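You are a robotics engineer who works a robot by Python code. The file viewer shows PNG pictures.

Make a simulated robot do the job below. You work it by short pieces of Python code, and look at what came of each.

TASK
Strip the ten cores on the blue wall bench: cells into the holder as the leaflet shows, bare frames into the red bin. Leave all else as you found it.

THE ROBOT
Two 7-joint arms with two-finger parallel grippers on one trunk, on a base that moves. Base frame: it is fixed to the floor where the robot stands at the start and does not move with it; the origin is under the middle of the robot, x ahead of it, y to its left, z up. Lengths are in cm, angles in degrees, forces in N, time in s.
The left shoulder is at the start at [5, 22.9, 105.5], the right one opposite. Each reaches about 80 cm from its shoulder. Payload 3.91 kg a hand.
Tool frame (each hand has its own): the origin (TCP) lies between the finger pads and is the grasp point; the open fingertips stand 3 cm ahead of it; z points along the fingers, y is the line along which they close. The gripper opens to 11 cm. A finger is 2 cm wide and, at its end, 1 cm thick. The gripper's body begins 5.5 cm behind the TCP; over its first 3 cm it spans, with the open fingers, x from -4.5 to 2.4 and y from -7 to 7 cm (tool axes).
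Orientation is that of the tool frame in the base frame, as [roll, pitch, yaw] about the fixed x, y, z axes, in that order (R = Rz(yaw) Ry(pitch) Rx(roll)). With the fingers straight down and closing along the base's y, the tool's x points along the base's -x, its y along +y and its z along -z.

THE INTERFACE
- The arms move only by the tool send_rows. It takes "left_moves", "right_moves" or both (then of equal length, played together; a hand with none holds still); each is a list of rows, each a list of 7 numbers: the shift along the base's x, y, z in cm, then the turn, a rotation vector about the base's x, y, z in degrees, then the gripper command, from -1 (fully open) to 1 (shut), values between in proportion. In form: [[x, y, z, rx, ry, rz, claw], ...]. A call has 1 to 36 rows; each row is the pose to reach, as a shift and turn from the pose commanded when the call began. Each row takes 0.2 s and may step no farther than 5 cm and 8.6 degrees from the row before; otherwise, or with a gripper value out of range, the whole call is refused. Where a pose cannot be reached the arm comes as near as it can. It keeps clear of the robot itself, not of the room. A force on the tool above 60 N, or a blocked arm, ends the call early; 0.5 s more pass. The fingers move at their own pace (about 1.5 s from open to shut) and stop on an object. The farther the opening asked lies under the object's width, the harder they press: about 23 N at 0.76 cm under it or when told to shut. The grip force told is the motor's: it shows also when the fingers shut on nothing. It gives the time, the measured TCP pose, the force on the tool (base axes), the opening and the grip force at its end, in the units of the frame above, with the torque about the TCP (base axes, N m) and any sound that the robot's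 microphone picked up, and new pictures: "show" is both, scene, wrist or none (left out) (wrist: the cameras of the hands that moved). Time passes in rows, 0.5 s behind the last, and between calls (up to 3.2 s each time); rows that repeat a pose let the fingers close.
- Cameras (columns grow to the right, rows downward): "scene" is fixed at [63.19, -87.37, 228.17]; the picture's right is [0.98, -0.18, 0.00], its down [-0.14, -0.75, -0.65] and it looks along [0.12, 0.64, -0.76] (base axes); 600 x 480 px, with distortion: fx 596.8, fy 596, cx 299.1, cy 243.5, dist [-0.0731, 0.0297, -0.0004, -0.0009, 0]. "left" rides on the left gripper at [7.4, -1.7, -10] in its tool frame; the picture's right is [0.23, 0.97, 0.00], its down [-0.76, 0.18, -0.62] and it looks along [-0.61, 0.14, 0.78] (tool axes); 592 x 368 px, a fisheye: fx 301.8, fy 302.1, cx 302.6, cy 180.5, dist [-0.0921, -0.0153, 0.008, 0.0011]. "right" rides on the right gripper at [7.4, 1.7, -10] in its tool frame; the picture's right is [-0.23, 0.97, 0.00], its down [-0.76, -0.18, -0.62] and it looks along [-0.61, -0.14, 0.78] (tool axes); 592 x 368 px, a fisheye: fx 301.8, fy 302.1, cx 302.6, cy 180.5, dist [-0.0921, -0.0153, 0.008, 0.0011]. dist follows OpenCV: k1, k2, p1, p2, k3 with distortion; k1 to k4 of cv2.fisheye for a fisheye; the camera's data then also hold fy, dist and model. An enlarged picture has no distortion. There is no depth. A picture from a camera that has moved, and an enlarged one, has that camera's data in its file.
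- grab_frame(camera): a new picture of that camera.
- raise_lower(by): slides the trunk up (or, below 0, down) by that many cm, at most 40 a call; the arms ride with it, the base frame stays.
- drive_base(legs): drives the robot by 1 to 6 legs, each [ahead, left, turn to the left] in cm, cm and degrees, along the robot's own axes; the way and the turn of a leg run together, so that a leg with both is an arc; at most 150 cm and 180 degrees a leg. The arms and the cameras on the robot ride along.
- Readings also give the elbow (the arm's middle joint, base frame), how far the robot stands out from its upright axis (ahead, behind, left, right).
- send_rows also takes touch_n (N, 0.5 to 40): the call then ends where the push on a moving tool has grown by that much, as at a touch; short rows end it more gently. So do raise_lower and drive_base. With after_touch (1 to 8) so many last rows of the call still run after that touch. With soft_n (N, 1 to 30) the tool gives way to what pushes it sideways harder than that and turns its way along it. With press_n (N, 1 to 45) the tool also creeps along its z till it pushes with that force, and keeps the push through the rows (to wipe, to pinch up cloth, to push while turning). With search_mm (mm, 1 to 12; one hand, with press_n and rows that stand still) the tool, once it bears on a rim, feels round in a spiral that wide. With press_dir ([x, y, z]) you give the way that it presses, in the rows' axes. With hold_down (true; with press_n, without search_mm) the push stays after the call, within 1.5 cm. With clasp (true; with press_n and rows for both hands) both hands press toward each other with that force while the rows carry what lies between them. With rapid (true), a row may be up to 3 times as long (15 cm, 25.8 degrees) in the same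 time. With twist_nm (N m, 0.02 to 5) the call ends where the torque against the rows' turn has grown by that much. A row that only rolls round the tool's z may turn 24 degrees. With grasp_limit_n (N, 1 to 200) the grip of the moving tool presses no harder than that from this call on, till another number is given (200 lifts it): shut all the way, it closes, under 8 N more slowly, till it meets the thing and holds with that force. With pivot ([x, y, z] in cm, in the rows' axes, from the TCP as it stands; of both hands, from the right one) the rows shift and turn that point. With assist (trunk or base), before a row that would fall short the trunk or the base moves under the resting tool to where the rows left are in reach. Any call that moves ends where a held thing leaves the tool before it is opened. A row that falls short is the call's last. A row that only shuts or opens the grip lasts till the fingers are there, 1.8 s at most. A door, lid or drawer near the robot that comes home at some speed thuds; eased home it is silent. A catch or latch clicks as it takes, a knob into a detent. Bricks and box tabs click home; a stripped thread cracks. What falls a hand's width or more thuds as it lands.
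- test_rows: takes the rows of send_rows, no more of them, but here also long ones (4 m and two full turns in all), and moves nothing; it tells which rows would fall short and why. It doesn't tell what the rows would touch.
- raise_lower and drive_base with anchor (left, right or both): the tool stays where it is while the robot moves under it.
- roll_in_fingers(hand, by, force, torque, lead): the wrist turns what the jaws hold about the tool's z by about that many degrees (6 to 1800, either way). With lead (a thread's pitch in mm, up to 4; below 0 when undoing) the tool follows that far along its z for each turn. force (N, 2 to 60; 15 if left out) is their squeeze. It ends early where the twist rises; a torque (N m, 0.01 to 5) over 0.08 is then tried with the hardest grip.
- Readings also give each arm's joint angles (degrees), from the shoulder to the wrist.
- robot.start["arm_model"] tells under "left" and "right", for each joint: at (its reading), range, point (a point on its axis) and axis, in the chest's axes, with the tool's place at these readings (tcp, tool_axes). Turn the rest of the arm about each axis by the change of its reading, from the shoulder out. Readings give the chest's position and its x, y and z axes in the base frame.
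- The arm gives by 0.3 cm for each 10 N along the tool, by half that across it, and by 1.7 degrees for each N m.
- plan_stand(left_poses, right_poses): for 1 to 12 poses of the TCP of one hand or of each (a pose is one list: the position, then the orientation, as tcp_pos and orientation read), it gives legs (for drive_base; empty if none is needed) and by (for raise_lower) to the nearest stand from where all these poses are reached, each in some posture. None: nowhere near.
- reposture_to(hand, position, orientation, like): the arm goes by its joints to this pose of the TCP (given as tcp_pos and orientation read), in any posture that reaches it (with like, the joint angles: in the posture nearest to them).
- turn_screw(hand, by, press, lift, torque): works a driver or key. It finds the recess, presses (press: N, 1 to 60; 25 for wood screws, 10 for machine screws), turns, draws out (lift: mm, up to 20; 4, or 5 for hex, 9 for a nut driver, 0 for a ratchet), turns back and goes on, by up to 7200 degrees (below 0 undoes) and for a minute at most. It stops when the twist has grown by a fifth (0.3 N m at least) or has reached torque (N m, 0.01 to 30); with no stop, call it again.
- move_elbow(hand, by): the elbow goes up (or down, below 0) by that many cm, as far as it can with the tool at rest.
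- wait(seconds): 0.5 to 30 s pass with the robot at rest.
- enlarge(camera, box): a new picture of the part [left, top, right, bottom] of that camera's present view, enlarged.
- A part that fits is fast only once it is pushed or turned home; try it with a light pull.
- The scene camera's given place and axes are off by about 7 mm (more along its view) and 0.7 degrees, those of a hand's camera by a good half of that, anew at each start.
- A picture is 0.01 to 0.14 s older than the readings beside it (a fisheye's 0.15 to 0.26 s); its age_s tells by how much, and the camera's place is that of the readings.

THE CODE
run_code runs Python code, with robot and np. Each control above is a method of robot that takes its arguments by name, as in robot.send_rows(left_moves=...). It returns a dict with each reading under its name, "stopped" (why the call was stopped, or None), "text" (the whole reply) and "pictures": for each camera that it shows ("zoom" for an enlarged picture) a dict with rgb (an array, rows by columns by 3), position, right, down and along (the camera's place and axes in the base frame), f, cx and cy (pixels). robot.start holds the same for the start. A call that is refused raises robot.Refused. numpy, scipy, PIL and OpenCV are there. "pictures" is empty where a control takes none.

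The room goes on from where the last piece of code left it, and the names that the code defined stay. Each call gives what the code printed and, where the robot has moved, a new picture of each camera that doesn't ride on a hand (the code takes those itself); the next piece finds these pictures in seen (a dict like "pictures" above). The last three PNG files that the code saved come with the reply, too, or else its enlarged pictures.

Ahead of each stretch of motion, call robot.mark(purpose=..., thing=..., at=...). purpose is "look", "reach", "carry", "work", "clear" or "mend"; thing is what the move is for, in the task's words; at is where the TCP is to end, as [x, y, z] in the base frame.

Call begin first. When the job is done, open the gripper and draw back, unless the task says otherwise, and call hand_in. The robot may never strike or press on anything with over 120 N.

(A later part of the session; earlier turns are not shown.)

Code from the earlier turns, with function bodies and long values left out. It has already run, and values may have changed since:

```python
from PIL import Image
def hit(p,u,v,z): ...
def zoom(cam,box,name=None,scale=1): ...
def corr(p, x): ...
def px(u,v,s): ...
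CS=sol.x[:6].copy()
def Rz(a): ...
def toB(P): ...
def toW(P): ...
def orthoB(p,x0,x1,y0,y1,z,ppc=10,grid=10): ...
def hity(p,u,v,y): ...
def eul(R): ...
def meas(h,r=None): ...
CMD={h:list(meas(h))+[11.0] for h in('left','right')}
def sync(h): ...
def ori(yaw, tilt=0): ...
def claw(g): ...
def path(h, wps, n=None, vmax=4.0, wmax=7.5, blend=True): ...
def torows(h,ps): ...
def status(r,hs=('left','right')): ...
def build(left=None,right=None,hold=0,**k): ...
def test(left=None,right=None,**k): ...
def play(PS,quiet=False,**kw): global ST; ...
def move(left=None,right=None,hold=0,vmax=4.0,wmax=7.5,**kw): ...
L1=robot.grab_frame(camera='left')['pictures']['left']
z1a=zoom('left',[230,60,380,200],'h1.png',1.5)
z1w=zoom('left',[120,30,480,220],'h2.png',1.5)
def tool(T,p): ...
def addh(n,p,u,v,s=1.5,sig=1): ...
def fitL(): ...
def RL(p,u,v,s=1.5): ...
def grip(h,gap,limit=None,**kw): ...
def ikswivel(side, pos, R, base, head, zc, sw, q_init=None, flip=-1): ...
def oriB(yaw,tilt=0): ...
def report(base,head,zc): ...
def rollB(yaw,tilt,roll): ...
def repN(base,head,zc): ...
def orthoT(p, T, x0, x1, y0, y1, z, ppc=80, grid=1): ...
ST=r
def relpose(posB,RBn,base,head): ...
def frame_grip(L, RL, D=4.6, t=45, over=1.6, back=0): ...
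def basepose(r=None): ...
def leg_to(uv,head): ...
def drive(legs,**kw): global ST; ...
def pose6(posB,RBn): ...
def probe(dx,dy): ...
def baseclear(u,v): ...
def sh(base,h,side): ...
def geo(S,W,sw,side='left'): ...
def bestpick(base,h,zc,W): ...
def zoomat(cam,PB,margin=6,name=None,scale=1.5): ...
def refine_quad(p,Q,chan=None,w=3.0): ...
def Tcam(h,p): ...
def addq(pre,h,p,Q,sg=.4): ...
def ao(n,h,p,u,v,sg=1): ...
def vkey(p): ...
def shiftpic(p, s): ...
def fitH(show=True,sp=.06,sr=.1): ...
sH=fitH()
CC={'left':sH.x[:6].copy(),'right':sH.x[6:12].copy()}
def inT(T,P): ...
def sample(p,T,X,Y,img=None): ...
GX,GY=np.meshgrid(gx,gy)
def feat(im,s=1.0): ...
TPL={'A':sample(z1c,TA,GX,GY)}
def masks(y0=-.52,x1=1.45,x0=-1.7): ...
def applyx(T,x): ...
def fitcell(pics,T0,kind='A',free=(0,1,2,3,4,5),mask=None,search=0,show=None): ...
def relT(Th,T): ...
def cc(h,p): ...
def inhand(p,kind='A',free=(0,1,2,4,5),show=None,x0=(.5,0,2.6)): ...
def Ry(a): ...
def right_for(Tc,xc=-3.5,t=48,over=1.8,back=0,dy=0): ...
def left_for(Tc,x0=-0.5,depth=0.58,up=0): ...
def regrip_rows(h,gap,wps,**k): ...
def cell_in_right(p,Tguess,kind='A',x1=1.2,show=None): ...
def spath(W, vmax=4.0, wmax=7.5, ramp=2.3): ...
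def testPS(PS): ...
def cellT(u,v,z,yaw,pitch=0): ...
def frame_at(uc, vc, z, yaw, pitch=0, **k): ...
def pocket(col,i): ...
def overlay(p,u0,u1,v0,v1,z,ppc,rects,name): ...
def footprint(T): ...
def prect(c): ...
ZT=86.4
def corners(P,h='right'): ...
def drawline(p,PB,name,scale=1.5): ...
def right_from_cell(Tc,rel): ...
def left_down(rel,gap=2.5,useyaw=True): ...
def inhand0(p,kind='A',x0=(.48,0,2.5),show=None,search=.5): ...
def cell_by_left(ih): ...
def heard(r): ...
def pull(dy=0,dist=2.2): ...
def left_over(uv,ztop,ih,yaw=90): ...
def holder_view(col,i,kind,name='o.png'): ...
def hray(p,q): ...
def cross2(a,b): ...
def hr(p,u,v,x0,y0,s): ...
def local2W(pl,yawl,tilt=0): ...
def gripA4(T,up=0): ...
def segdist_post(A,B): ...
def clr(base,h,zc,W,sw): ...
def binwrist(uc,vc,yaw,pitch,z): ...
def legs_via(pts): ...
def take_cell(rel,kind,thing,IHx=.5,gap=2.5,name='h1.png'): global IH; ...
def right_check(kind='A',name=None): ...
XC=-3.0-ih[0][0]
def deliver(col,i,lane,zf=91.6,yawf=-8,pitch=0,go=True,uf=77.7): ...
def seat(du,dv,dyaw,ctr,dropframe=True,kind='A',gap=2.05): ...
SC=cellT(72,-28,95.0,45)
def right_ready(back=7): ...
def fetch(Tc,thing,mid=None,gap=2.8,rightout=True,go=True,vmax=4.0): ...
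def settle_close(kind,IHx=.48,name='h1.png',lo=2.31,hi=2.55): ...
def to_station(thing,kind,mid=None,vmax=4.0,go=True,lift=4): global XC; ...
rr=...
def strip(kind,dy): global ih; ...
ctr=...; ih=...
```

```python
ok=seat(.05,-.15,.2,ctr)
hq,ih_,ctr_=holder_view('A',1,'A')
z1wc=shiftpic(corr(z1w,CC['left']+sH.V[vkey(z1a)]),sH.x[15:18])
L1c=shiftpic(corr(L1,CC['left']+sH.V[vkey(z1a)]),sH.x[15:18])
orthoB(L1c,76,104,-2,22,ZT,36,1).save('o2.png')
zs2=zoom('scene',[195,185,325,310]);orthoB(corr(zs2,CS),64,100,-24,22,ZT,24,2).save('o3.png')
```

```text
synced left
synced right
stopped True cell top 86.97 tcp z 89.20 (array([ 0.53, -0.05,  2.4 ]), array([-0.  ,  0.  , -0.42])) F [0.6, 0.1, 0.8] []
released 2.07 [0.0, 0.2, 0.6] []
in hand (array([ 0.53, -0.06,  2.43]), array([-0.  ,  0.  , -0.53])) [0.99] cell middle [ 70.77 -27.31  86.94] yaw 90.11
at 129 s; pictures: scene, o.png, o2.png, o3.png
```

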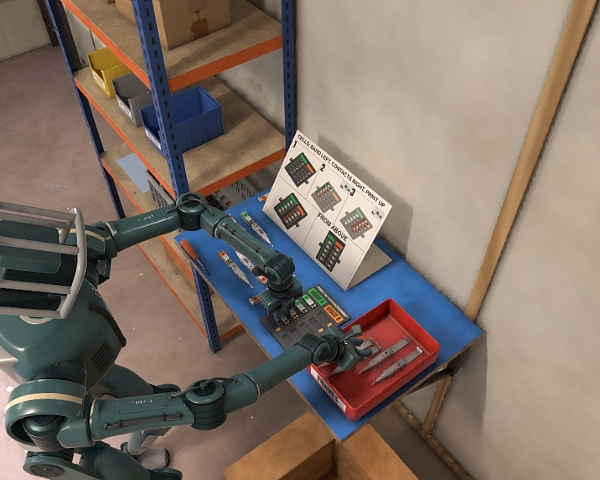

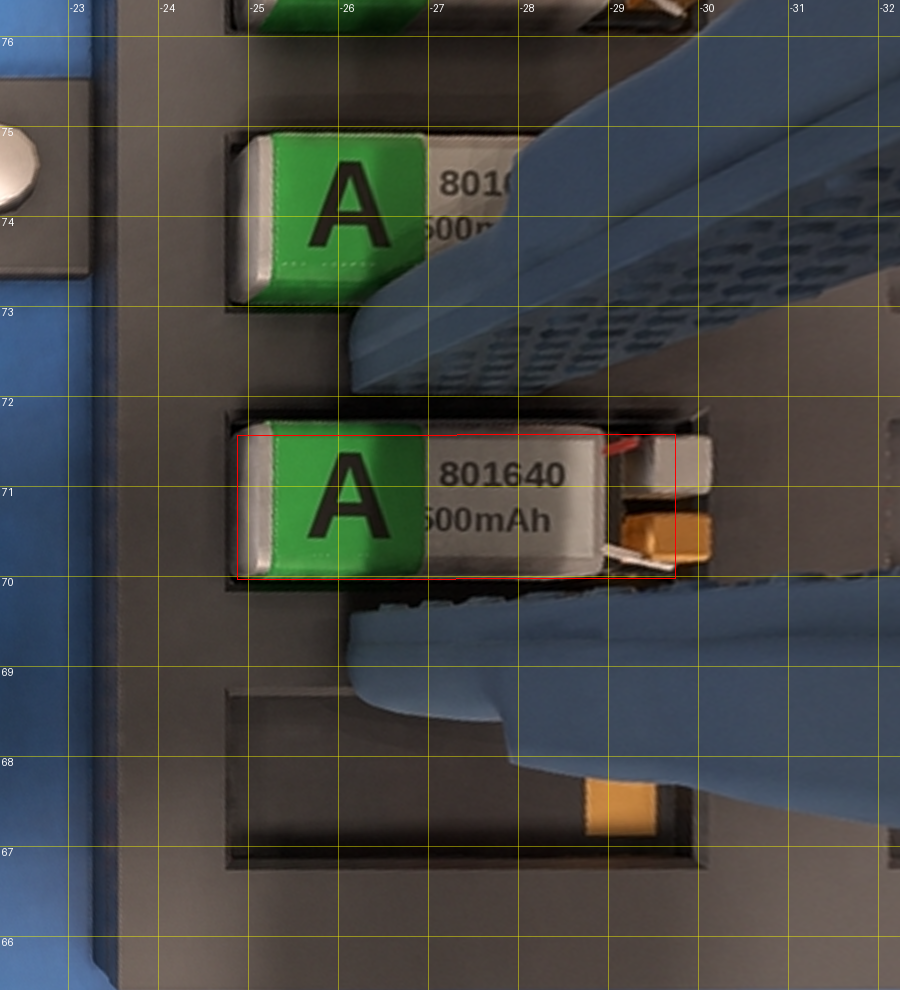

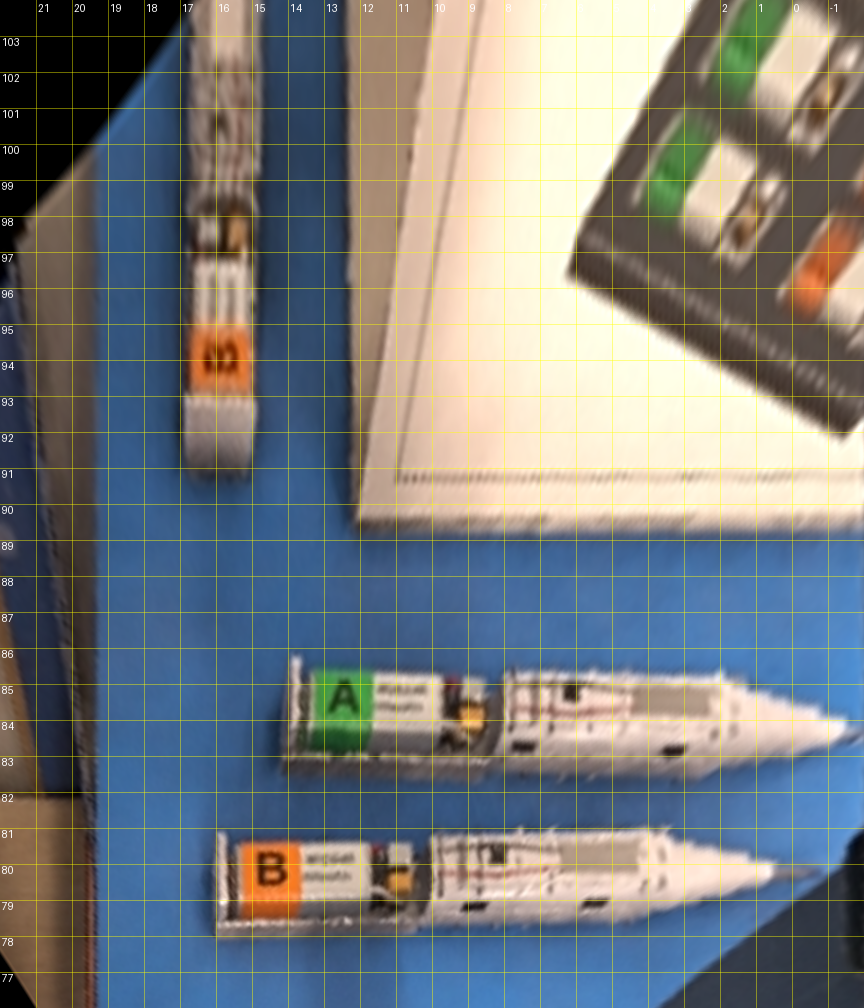

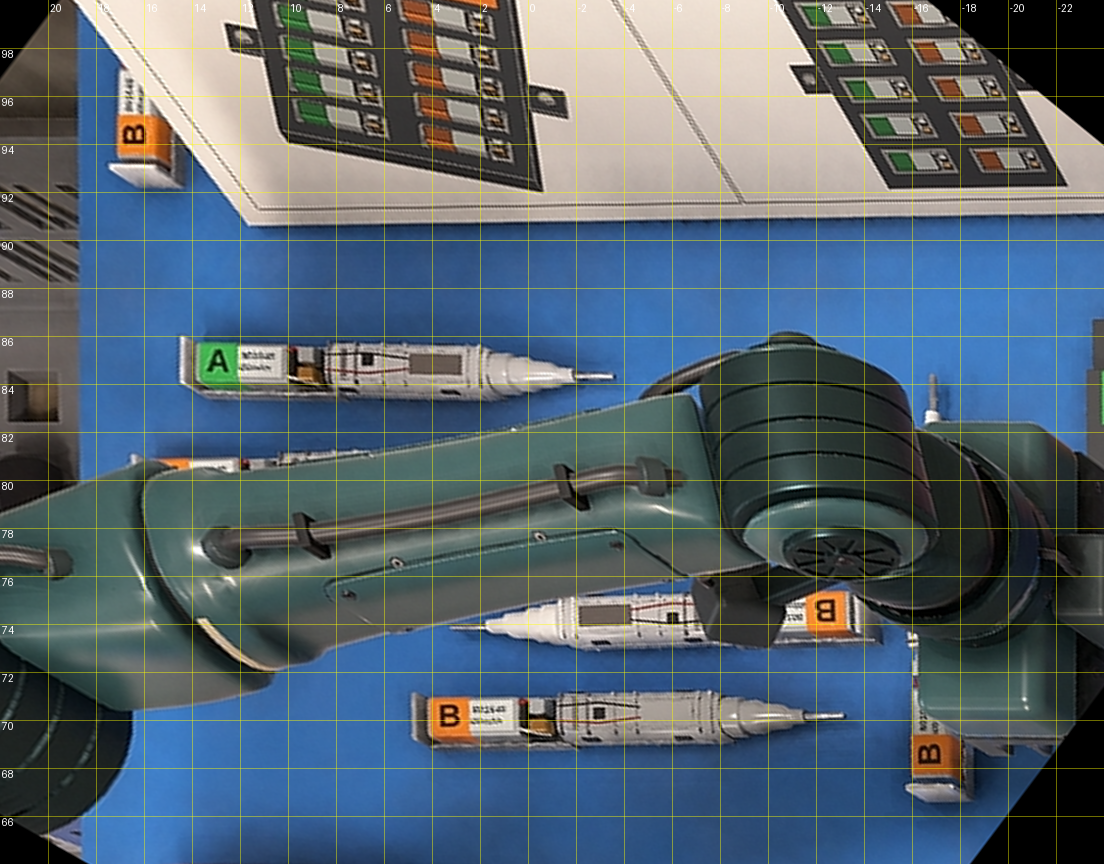

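```python
def postclear():
    b,h=basepose();S=np.r_[sh(b,h,'left'),ST['chest position'][2]];E=toB(ST['left_elbow']);W=toB(tool(meas('left'),[0,0,-19]))
    print('post clearance: forearm %.1f upper arm %.1f'%(segdist_post(E,W)-3.3,segdist_post(S,E)-4.7))
print(clr(*basepose(),114,(84.85,11.3,108),90),clr(*basepose(),114,(84.85,11.3,111.5),90),clr(*basepose(),114,(82,4,111.5),90))
if fetch(cellT(84.85,11.75,ZT,89.7),'cell of the last A core',mid=[(toW([84,-2,93.5]),ori(89.7),3.0)],gap=3.0):
    postclear()
    ih,z10=settle_close('A')
    zoom('scene',[130,150,280,280],'h2.png',1.5)
    wL4=zoom('left',[60,0,540,40],'h3.png',1.5)
```

```text
(np.float64(2.9), 84) (np.float64(2.8), 88) (np.float64(5.4), 88)
19 rows: every row is in reach
t 132.9 stopped: None
left tcpB [85.   11.39 88.94] xB [-0.  1. -0.] zB [-0. -0. -1.] gap 3.04 gf 0.0 FB [ 0.45  0.23 -0.3 ] TB [ 0.    0.03 -0.03] 
   elbowB [ 57.2   21.4  111.53] q [80.0, 67.0, -87.2, 60.4, 90.0, -82.5, -66.7]
right tcpB [ 64.58 -34.74 100.13] xB [0.47 0.47 0.75] zB [ 0.53  0.53 -0.66] gap 3.56 gf 0.2 FB [-0.76 -0.18  0.5 ] TB [0.02 0.02 0.  ] 
   elbowB [ 28.56 -59.58 115.4 ] q [92.8, 23.5, -96.7, 86.2, -71.4, 37.7, -20.9]
post clearance: forearm 2.7 upper arm 6.6
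 before shutting (array([ 0.41, -0.54,  2.93]), array([-0.  ,  0.  ,  0.65])) [0.99]
 before shutting (array([0.54, 0.02, 2.18]), array([ 0.  ,  0.  , -0.31])) [0.98]
 before shutting (array([0.43, 0.  , 2.41]), array([-0.  , -0.  , -0.34])) [0.98]
t 135.1 stopped: None
left tcpB [84.41 11.36 88.86] xB [ 0.03  1.   -0.  ] zB [-0. -0. -1.] gap 1.52 gf 23.0 FB [ 0.31 -0.27  0.7 ] TB [ 0.03 -0.    0.  ] 
   elbowB [ 56.63  21.8  111.98] q [79.7, 68.3, -87.1, 62.9, 89.8, -82.3, -67.0]
in hand (array([ 0.41, -0.06,  2.45]), array([ 0.  ,  0.  , -0.91])) [0.98]
at 135 s; pictures: scene, h1.png, h2.png, h3.png
```

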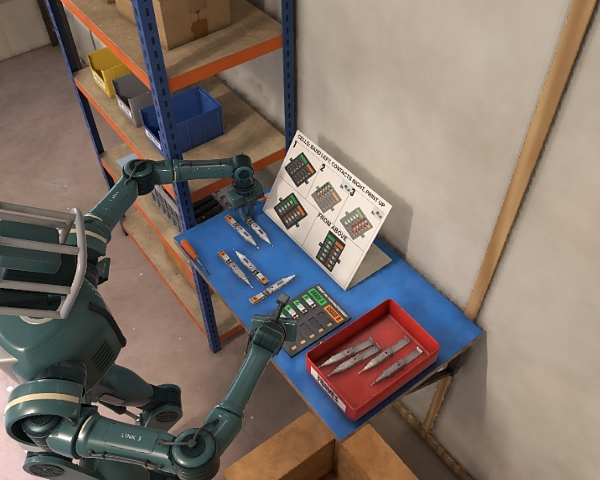

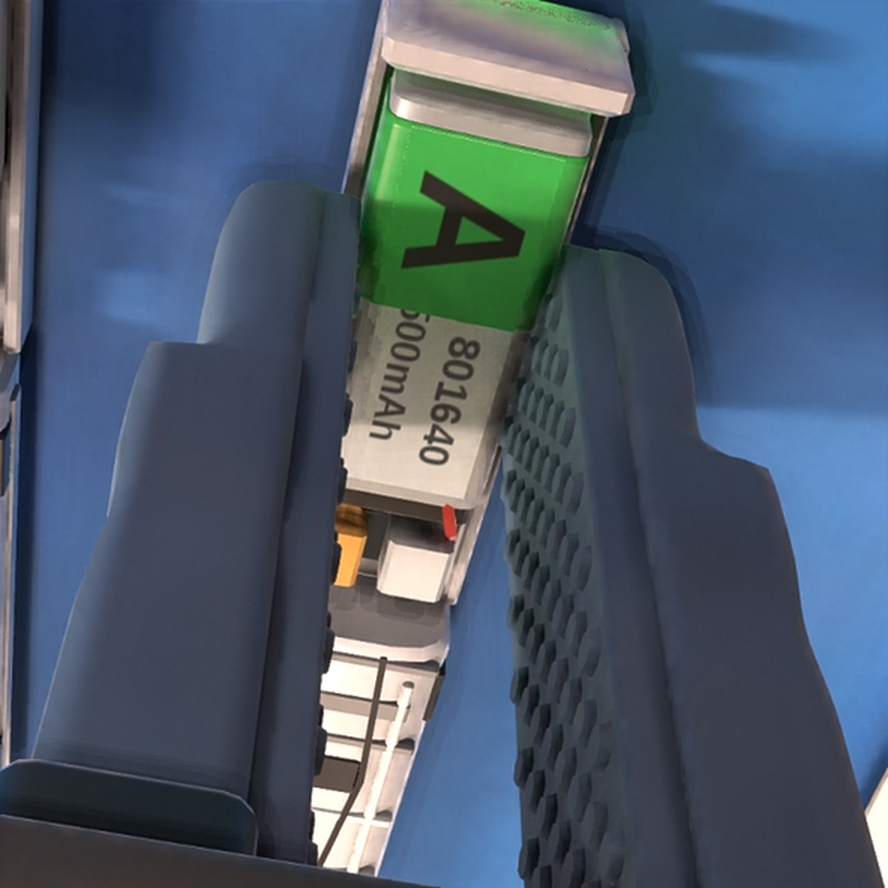

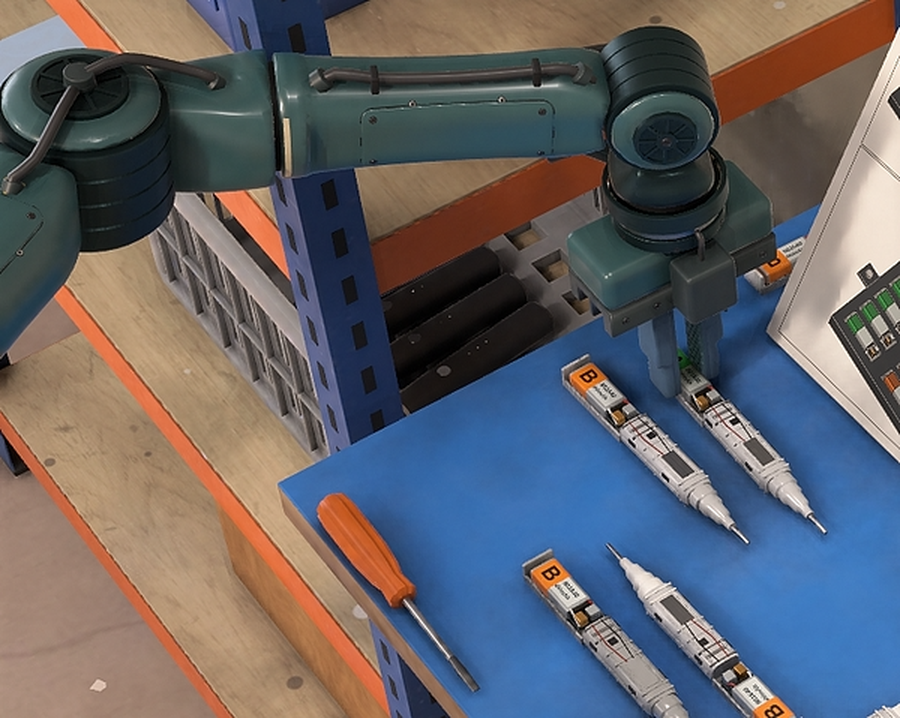

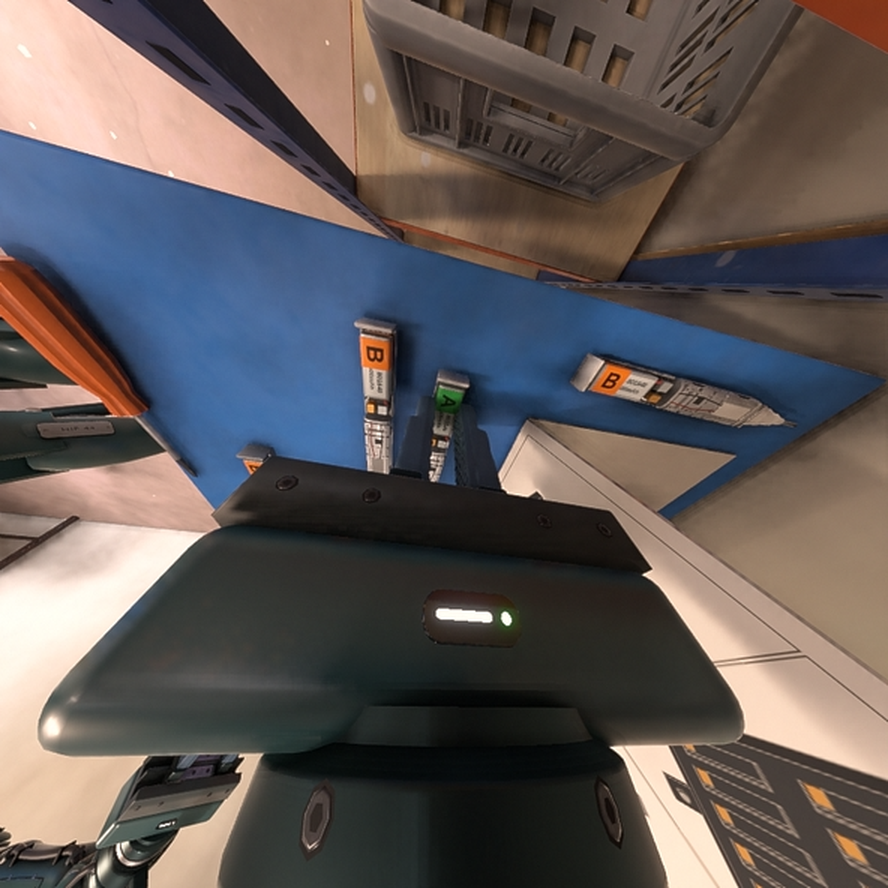

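```python
pB3=zoomat('left',[(78,17,86.4),(82,17,86.4),(78,6,86.4),(82,6,86.4)],name='h1.png')
TB3,n=fitcell([cc('left',pB3)],cellT(79.8,13.65,ZT,92),'A',free=(0,1,5),search=.8,mask=(GX<.15)&(GX>-1.9)&(np.abs(GY)<.7))
ThA=Tcam('left',pB3);zcell=tool(ThA,ih[0])[2];print('cell top here',zcell)
TB3,n=fitcell([cc('left',pB3)],(np.r_[TB3[0][:2],zcell],TB3[1]),'A',free=(0,1,5),mask=(GX<.15)&(GX>-1.9)&(np.abs(GY)<.7));print(toB(TB3[0]),toB(TB3[1][:,0]),n)
TPL['B']=sample(cc('left',pB3),TB3,GX,GY)
Image.fromarray(np.vstack([TPL['A'],TPL['B']])).resize((750,640)).save('o.png')
pB5=zoomat('left',[(91,18,86.4),(91,13,86.4),(111,18,86.4),(111,13,86.4)])
TB5,n=fitcell([cc('left',pB5)],cellT(95,16,zcell,180),'B',free=(0,1,5),search=.8);print('B5',toB(TB5[0]),toB(TB5[1][:,0]),n)
w_=cc('left',wL4)
print('B5 tip',toB(hit(w_,*px(795,426,1.5),85.8)),'leaflet foot',toB(hit(w_,*px(526,419,1.5),85)),toB(hit(w_,*px(737,456,1.5),85.2)))
orthoB(cc('left',pB5),88,113,8,22,ZT,40,1).save('o2.png')
```

```text
cell top here 86.43663337808532
[79.79 13.65 86.44] [-0.04  1.    0.  ] [0.92]
B5 [94.57 15.82 86.44] [-1.    0.01  0.  ] [0.95]
B5 tip [109.9   15.55  85.8 ] leaflet foot [90.78 11.58 85.  ] [110.1   12.03  85.2 ]
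at 135 s; pictures: h1.png, o.png, o2.png
```

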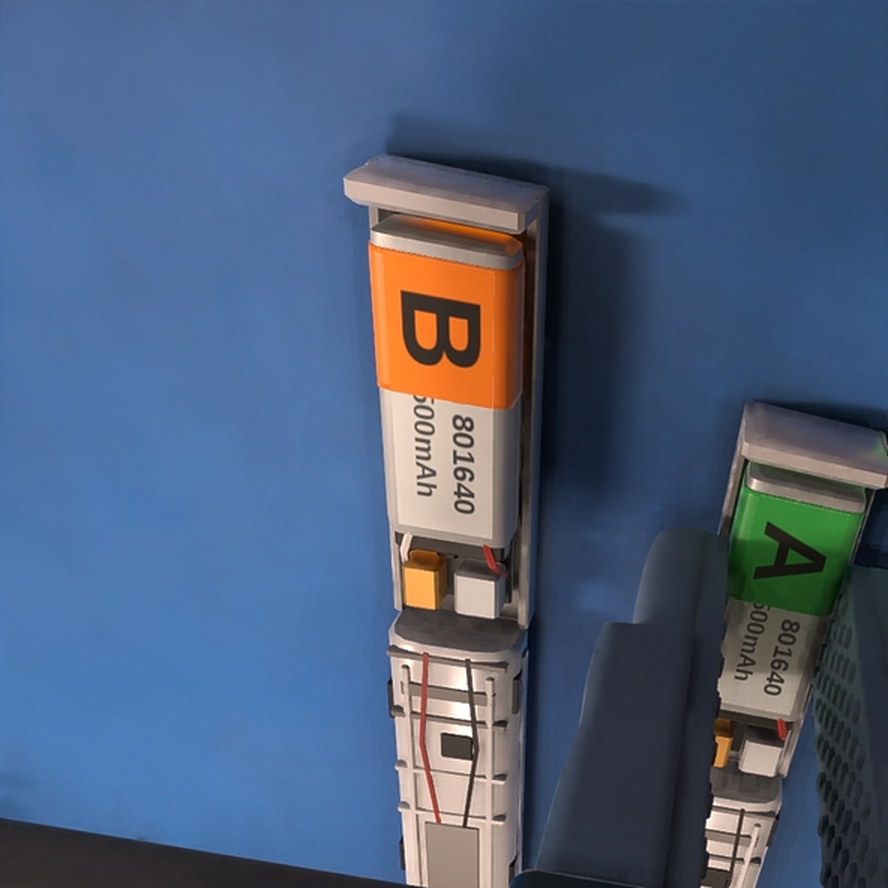

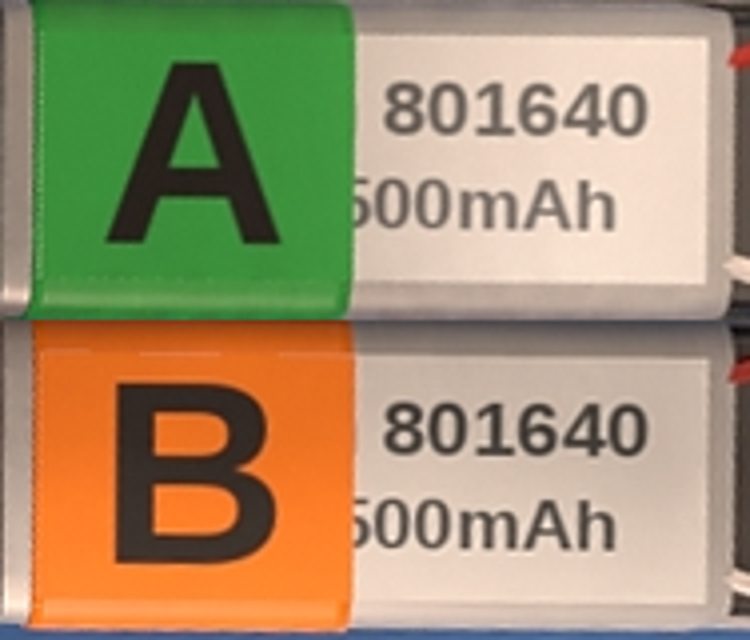

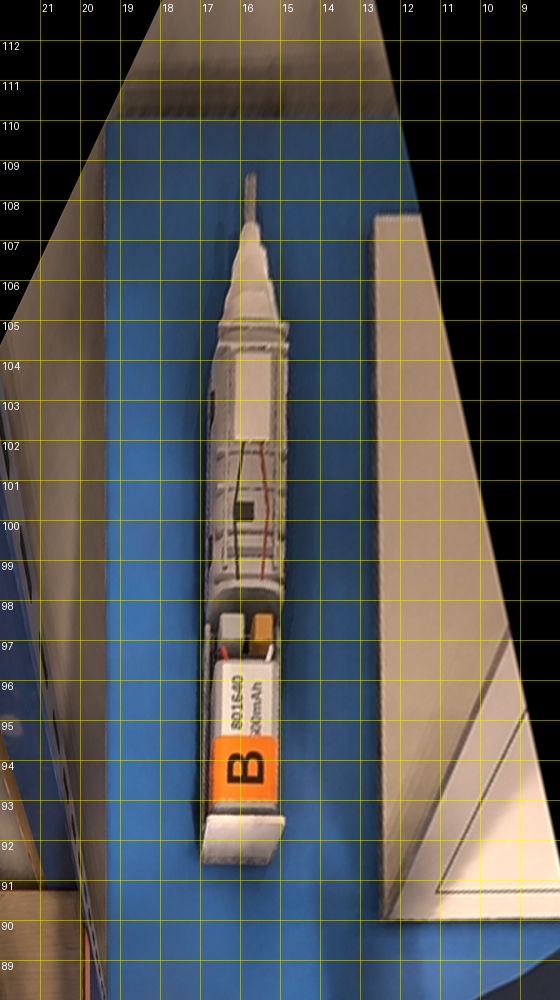

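```python
print(toB(CMD['left'][0]), np.degrees(np.arctan2(*toB(CMD['left'][1][:,0])[[1,0]])), ST['left_joints'] if 'left_joints' in ST else [k for k in ST.keys()])
ok=to_station('last A core','A',mid=[(toW([84,-2,93.5]),ori(89),None)])
if ok:
    robot.wait(seconds=0.5)
    rr,n=right_check('A',name='h1.png')
```

```text
[84.43 11.29 88.72] 88.56790504085029 ['stopped', 'text', 'time_s', 'left_tcp_pos', 'left_orientation', 'left_wrist_force', 'left_mean force', 'left_wrist_torque', 'left_finger_gap', 'left_gripper_force', 'left_joint angles', 'left_elbow', 'right_tcp_pos', 'right_orientation', 'right_wrist_force', 'right_mean force', 'right_wrist_torque', 'right_finger_gap', 'right_gripper_force', 'right_joint angles', 'right_elbow', "left joints allow a turn about the tool's z of", 'trunk travel left (down, up)', 'robot x, y, heading', 'stands out', 'chest position', 'chest axes', 'pictures']
15 rows: every row is in reach
t 138.8 stopped: None
left tcpB [ 71.91 -28.11  97.24] xB [0.71 0.71 0.  ] zB [-0.  0. -1.] gap 1.52 gf 23.0 FB [-0.67 -0.23  0.4 ] TB [ 0.01 -0.03  0.01] 
   elbowB [ 61.86   0.27 114.37] q [91.1, 26.2, -87.0, 70.9, 89.7, -93.7, -60.2]
right tcpB [ 68.54 -31.09  95.51] xB [0.46 0.47 0.75] zB [ 0.53  0.53 -0.66] gap 3.25 gf 0.0 FB [-0.31 -0.85 -0.4 ] TB [ 0.03 -0.01 -0.01] 
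   elbowB [ 32.58 -54.98 112.97] q [88.5, 12.9, -99.0, 74.9, -71.4, 33.9, -23.6]
cell in right (array([2.7 , 0.29, 3.8 ]), array([  0.12, -48.79,   0.17])) [0.88]
at 139 s; pictures: scene, h1.png
```

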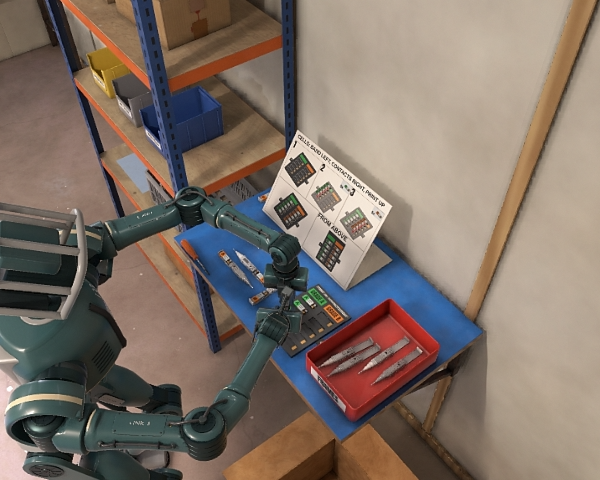

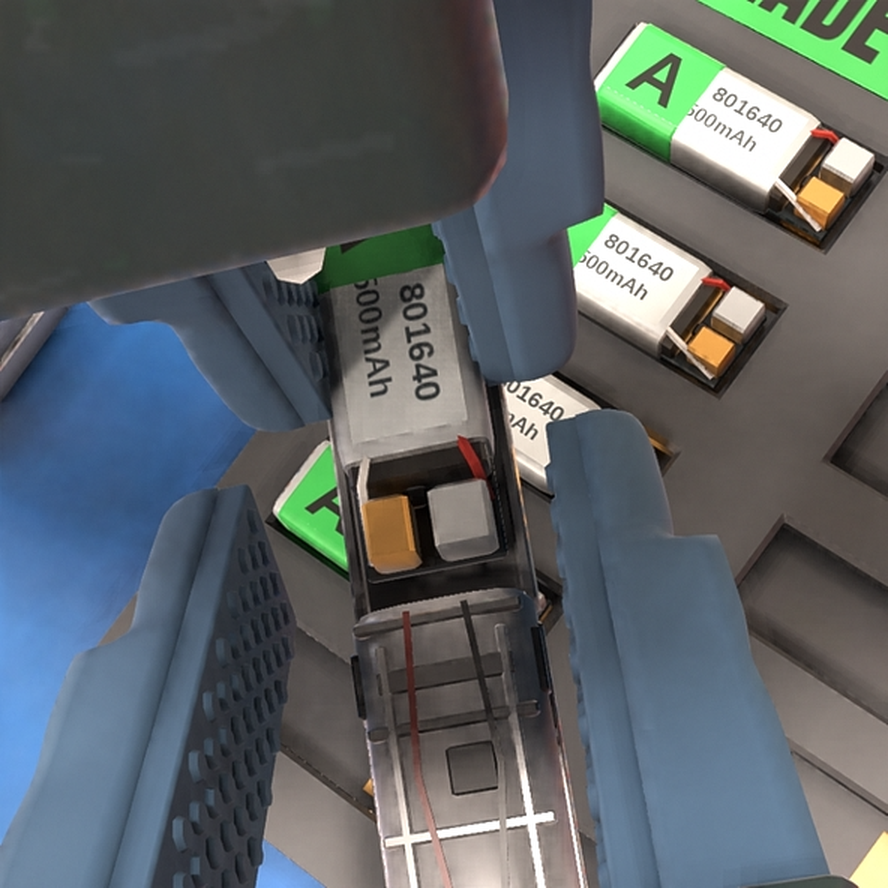

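```python
ok=strip('A',rr[0][1]);print(ok)
if ok:
    if deliver('A',0,-55.7,zf=92.0,yawf=-6):
        robot.wait(seconds=0.5)
        hp,ih,ctr=holder_view('A',0,'A')
        zz=robot.grab_frame(camera='right');from PIL import Image;Image.fromarray(zz['pictures']['right']['rgb']).save('h2.png')
```

```text
right gap 1.95 F [-0.5, -0.1, 0.2]
t 141.7 stopped: None
left tcpB [ 71.83 -28.26  99.87] xB [0.71 0.71 0.  ] zB [ 0.  0. -1.] gap 1.52 gf 23.1 FB [ 0.54 -0.71  0.2 ] TB [-0.02  0.02 -0.01] 
   elbowB [ 62.02  -0.22 116.01] q [94.0, 25.7, -87.4, 69.8, 91.9, -95.4, -60.6]
  >> heard: pop
after pull (array([ 0.38, -0.04,  2.51]), array([-0.  ,  0.  , -0.47])) [0.98] ['heard: pop']
True
lowest hand corner 94.1
11 rows: every row is in reach
t 144.4 stopped: None
left tcpB [ 67.93 -26.64  90.89] xB [ 0.01  1.   -0.  ] zB [-0.01 -0.   -1.  ] gap 1.52 gf 23.1 FB [-0.09  0.04 -0.5 ] TB [-0.01  0.03  0.01] 
   elbowB [ 62.11   3.08 112.17] q [84.5, 31.2, -90.2, 83.5, 86.0, -86.3, -8.0]
right tcpB [ 79.45 -55.71  92.07] xB [ 0.65 -0.07  0.75] zB [ 0.75 -0.08 -0.66] gap 1.95 gf 23.6 FB [ 0.09 -0.94 -0.3 ] TB [-0.06 -0.03 -0.02] 
   elbowB [ 36.51 -48.11 110.19] q [82.7, -2.2, -103.7, 19.7, -76.3, 29.9, -4.4]
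in hand (array([ 0.37, -0.05,  2.52]), array([-0.  ,  0.  , -0.45])) [0.98] cell middle [ 67.79 -27.06  88.53] yaw 89.86
at 145 s; pictures: scene, h1.png, o.png, h2.png
```

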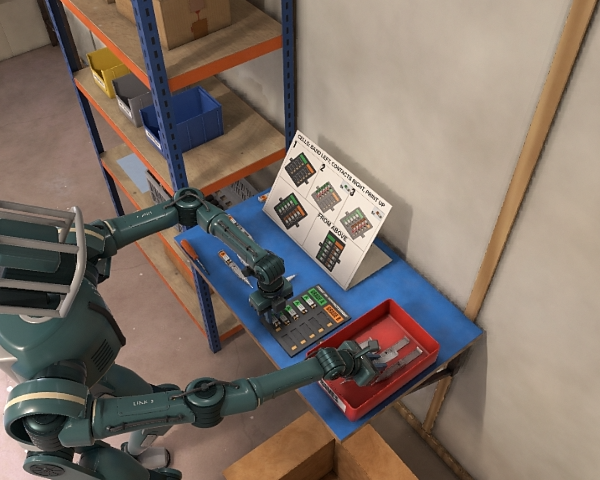

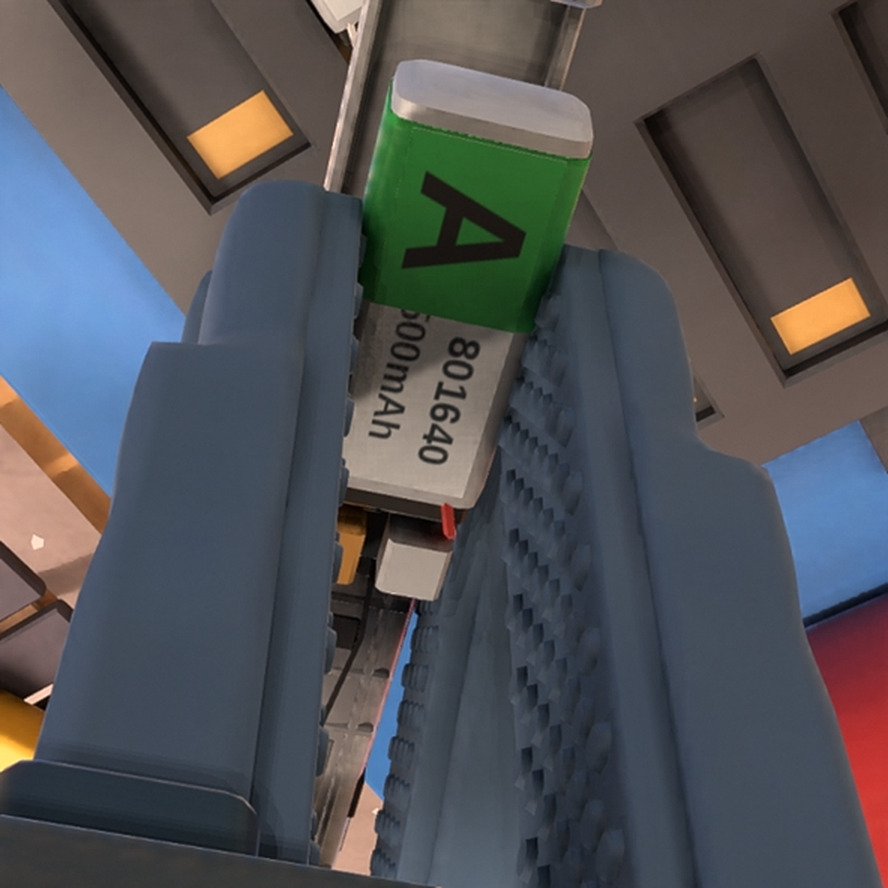

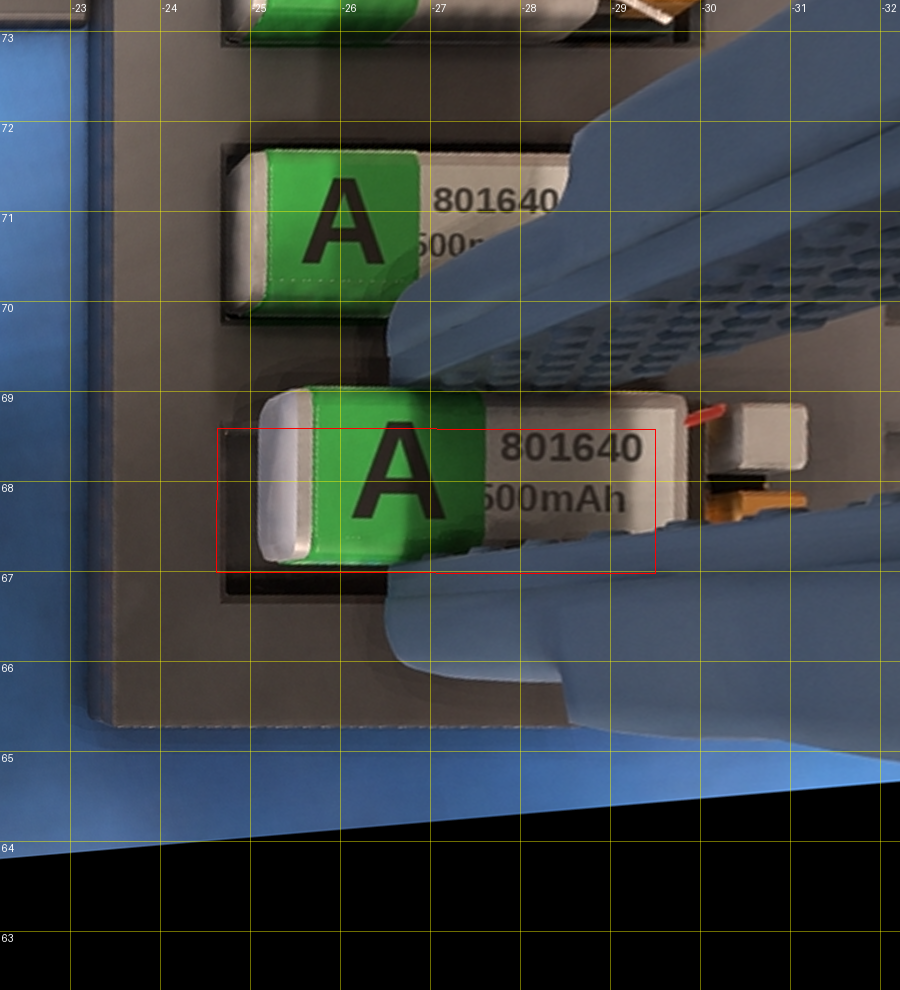

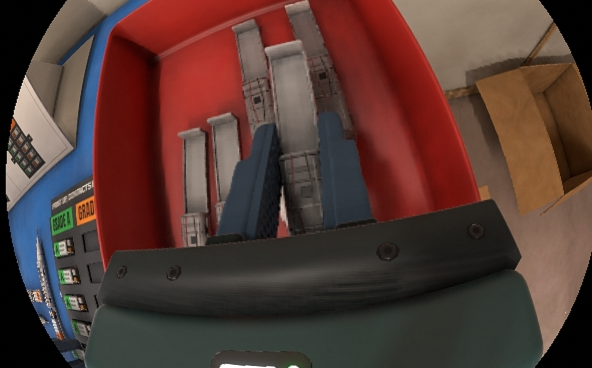

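```python
ok=seat(-.12,-.29,0.1,ctr,kind='A')
robot.wait(seconds=0.5)
hp,ih_,ctr_=holder_view('A',0,'A')
zz=robot.grab_frame(camera='right');Image.fromarray(zz['pictures']['right']['rgb']).save('h2.png')
```

```text
synced left
synced right
stopped True cell top 86.85 tcp z 89.26 (array([ 0.37, -0.04,  2.52]), array([ 0.  ,  0.  , -0.46])) F [0.0, 0.3, 0.8] []
released 2.05 [0.3, 0.7, 0.1] []
in hand (array([ 0.41, -0.06,  2.46]), array([-0.  ,  0.  , -0.59])) [0.99] cell middle [ 67.7  -27.31  86.85] yaw 90.49
at 148 s; pictures: scene, o.png, h2.png
```

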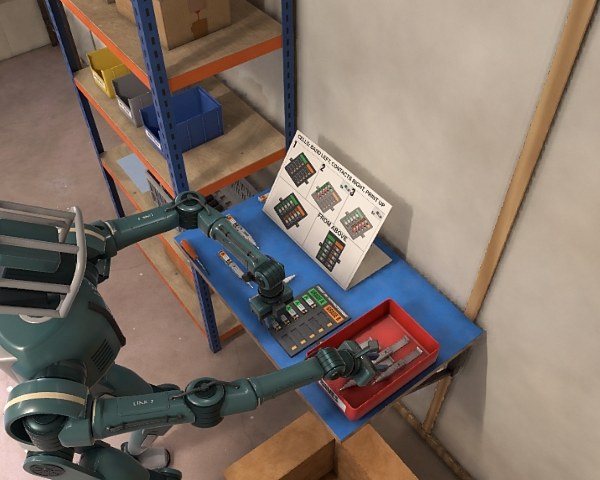

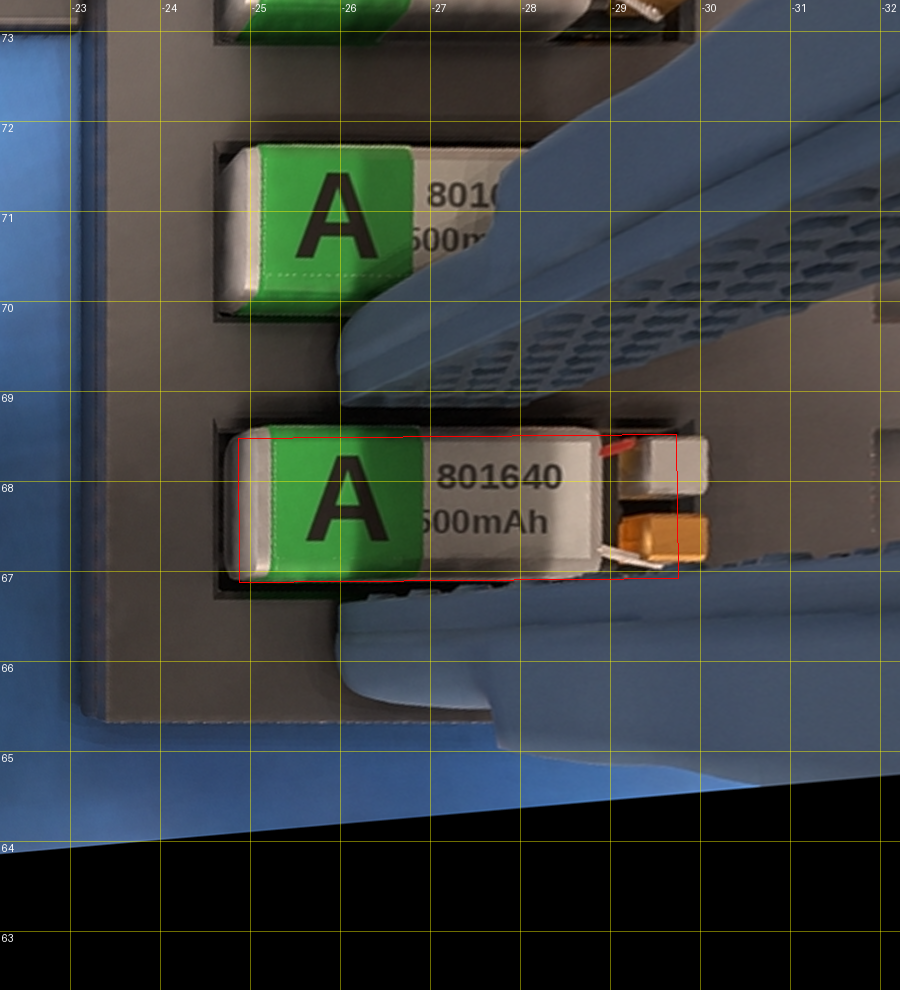

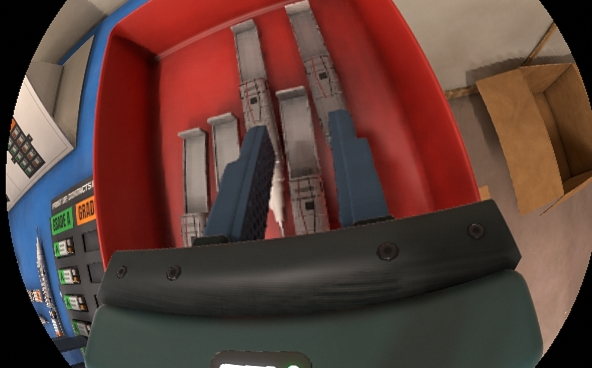

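```python
b,h=basepose();print(b,h,ST['chest position'],ST['left_joint angles'],ST['trunk travel left (down, up)'])
for nm,W in [('B3',(79.8,13.2,107.9)),('B3up',(79.8,13.2,111.9)),('B1',(70,1.7,107.9)),('B5',(94.0,15.8,107.9)),('A2',(84.4,11.3,107.9))]:
    for st,(bb,hh) in {'R':(b,h),'Q':((19,-9.4),-37)}.items():
        print(nm,st,[(sw,clr(np.array(bb),hh,114,W,sw)) for sw in (10,20,30,45,60,75)])
```

```text
(side, pos, R, base, head, zc, sw, q_init=None, flip=-1)
[ 15.14 -13.17] -29.900000000000002 [19.67, -4.96, 114.53] [82.9, 30.3, -90.7, 82.7, 84.4, -84.9, -7.3] [-36.5, 13.8]
B3 R [(10, (np.float64(7.8), 118)), (20, (np.float64(6.8), 116)), (30, (np.float64(5.6), 114)), (45, (np.float64(3.9), 108)), (60, (np.float64(2.6), 101)), (75, (np.float64(1.7), 93))]
B3 Q [(10, (np.float64(7.4), 126)), (20, (np.float64(5.8), 124)), (30, (np.float64(4.1), 120)), (45, (np.float64(1.9), 113)), (60, (np.float64(0.3), 105)), (75, (np.float64(-0.8), 95))]
B3up R [(10, (np.float64(7.7), 123)), (20, (np.float64(6.6), 121)), (30, (np.float64(5.3), 118)), (45, (np.float64(3.6), 113)), (60, (np.float64(2.3), 105)), (75, (np.float64(1.5), 97))]
B3up Q [(10, (np.float64(7.3), 132)), (20, (np.float64(5.4), 129)), (30, (np.float64(3.6), 126)), (45, (np.float64(1.4), 118)), (60, (np.float64(-0.2), 109)), (75, (np.float64(-1.1), 99))]
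B1 R [(10, (np.float64(17.7), 131)), (20, (np.float64(16.3), 128)), (30, (np.float64(14.6), 124)), (45, (np.float64(12.1), 116)), (60, (np.float64(10.2), 107)), (75, (np.float64(8.8), 96))]
B1 Q [(10, (np.float64(16.9), 136)), (20, (np.float64(14.8), 133)), (30, (np.float64(12.5), 129)), (45, (np.float64(9.4), 119)), (60, (np.float64(7.0), 109)), (75, (np.float64(5.4), 97))]
B5 R [(10, None), (20, None), (30, None), (45, None), (60, None), (75, None)]
B5 Q [(10, (np.float64(7.2), 101)), (20, (np.float64(5.9), 100)), (30, (np.float64(4.7), 99)), (45, (np.float64(3.1), 96)), (60, (np.float64(1.9), 93)), (75, (np.float64(1.2), 89))]
A2 R [(10, (np.float64(9.7), 111)), (20, (np.float64(8.6), 110)), (30, (np.float64(7.3), 108)), (45, (np.float64(5.5), 103)), (60, (np.float64(4.1), 98)), (75, (np.float64(3.2), 91))]
A2 Q [(10, (np.float64(9.0), 121)), (20, (np.float64(7.0), 119)), (30, (np.float64(5.0), 116)), (45, (np.float64(2.4), 110)), (60, (np.float64(0.5), 102)), (75, (np.float64(-0.8), 94))]
at 148 s; pictures: none, as the robot has not moved
```

```python
print(toB(TB3[0]), np.degrees(np.arctan2(*toB(TB3[1][:,0])[[1,0]])))
p,R,_=CMD['left'];pr,Rr,_=CMD['right'];rd=right_ready()
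mid=toW([77.5,5,92.8])
PS=spath({'left':[(p+[0,0,3.4],None,None),(toW([72,-12,92.8]),ori(91),2.6),(mid,ori(92),3.0)],'right':[(pr+toW([-1.5,0,max(0,97.6-pr[2])]),None,3.0),(None,None,None),(*rd,3.6)]})
if testPS(PS):
    robot.mark(purpose='reach',thing='first B core',at=list(map(float,left_for(TB3,x0=-.45,depth=.45)[0])))
    play(PS);postclear()
    r=robot.move_elbow(hand='left',by=-10);ST=r;status(r);postclear();print(r['text'][:300]);print(toB(CMD['left'][0]),toB(meas('left')[0]),toB(CMD['right'][0]),toB(meas('right')[0]))
```

```text
[79.79 13.65 86.44] 92.24733034131333
14 rows: every row is in reach
t 151.7 stopped: None
left tcpB [77.71  5.05 92.79] xB [-0.04  1.    0.01] zB [-0.01  0.01 -1.  ] gap 3.05 gf 0.0 FB [ 0.09  0.18 -0.7 ] TB [-0.    0.02  0.  ] 
   elbowB [ 54.7   24.14 113.25] q [81.0, 74.0, -84.2, 88.1, 87.5, -87.4, -43.8]
right tcpB [ 65.04 -34.41  99.59] xB [0.46 0.46 0.75] zB [ 0.53  0.53 -0.66] gap 3.53 gf 0.1 FB [-0.26 -0.99 -0.4 ] TB [-0.   -0.01  0.03] 
   elbowB [ 28.73 -58.9  115.17] q [91.2, 22.7, -96.7, 85.3, -72.4, 36.7, -21.2]
post clearance: forearm 5.1 upper arm 8.8
t 153.6 stopped: None
left tcpB [77.75  5.01 92.74] xB [-0.04  1.    0.  ] zB [-0.01  0.   -1.  ] gap 3.05 gf 0.0 FB [ 0.31 -0.04 -0.7 ] TB [ 0.03 -0.03  0.01] 
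   elbowB [ 54.47  22.01 103.77] q [39.1, 61.9, -23.9, 88.0, 66.8, -106.9, -48.1]
right tcpB [ 65.05 -34.41  99.6 ] xB [0.47 0.46 0.75] zB [ 0.53  0.53 -0.66] gap 3.53 gf 0.1 FB [-0.13 -0.94 -1.1 ] TB [-0.    0.04  0.01] 
   elbowB [ 28.5  -58.72 115.5 ] q [92.4, 22.6, -98.1, 85.4, -70.9, 36.0, -21.6]
post clearance: forearm 6.2 upper arm 9.1
time_s: 153.6
left_tcp_pos: [67.48, 38.94, 92.74]
left_orientation: [-179.7, -0.2, 118.6]
left_wrist_force: [0.3, 0.1, -0.7]
left_wrist_torque: [0.04, -0.01, 0.01]
left_finger_gap: 3.05
left_gripper_force: 0.0
left_joint angles: [39.1, 61.9, -23.9, 88.0, 66.8, -106.9, -48.1]
left_elbow: [39.08, 43.8
[77.5  5.  92.8] [77.75  5.01 92.74] [ 65.18 -34.82  99.78] [ 65.05 -34.41  99.6 ]
at 154 s; pictures: scene
```

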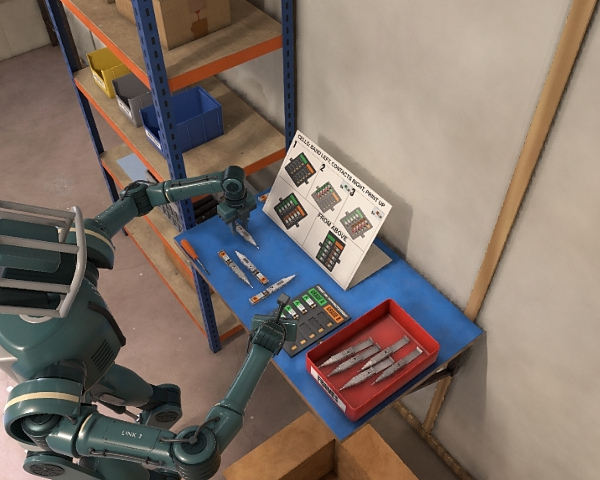

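```python
sync('left');sync('right')
z=zoomat('left',[(83,18,86),(76.5,18,86),(83,8,86),(76.5,8,86)],name='h1.png')
T,n=fitcell([cc('left',z)],(np.r_[TB3[0][:2],ZT],TB3[1]),'B',free=(0,1,5))
print(toB(T[0]),np.degrees(np.arctan2(*toB(T[1][:,0])[[1,0]])),n);TB3n=T
zz=robot.grab_frame(camera='left');Image.fromarray(zz['pictures']['left']['rgb']).save('h2.png')
```

```text
[79.72 13.57 86.4 ] 92.19986400600033 [0.92]
at 154 s; pictures: h1.png, h2.png
```

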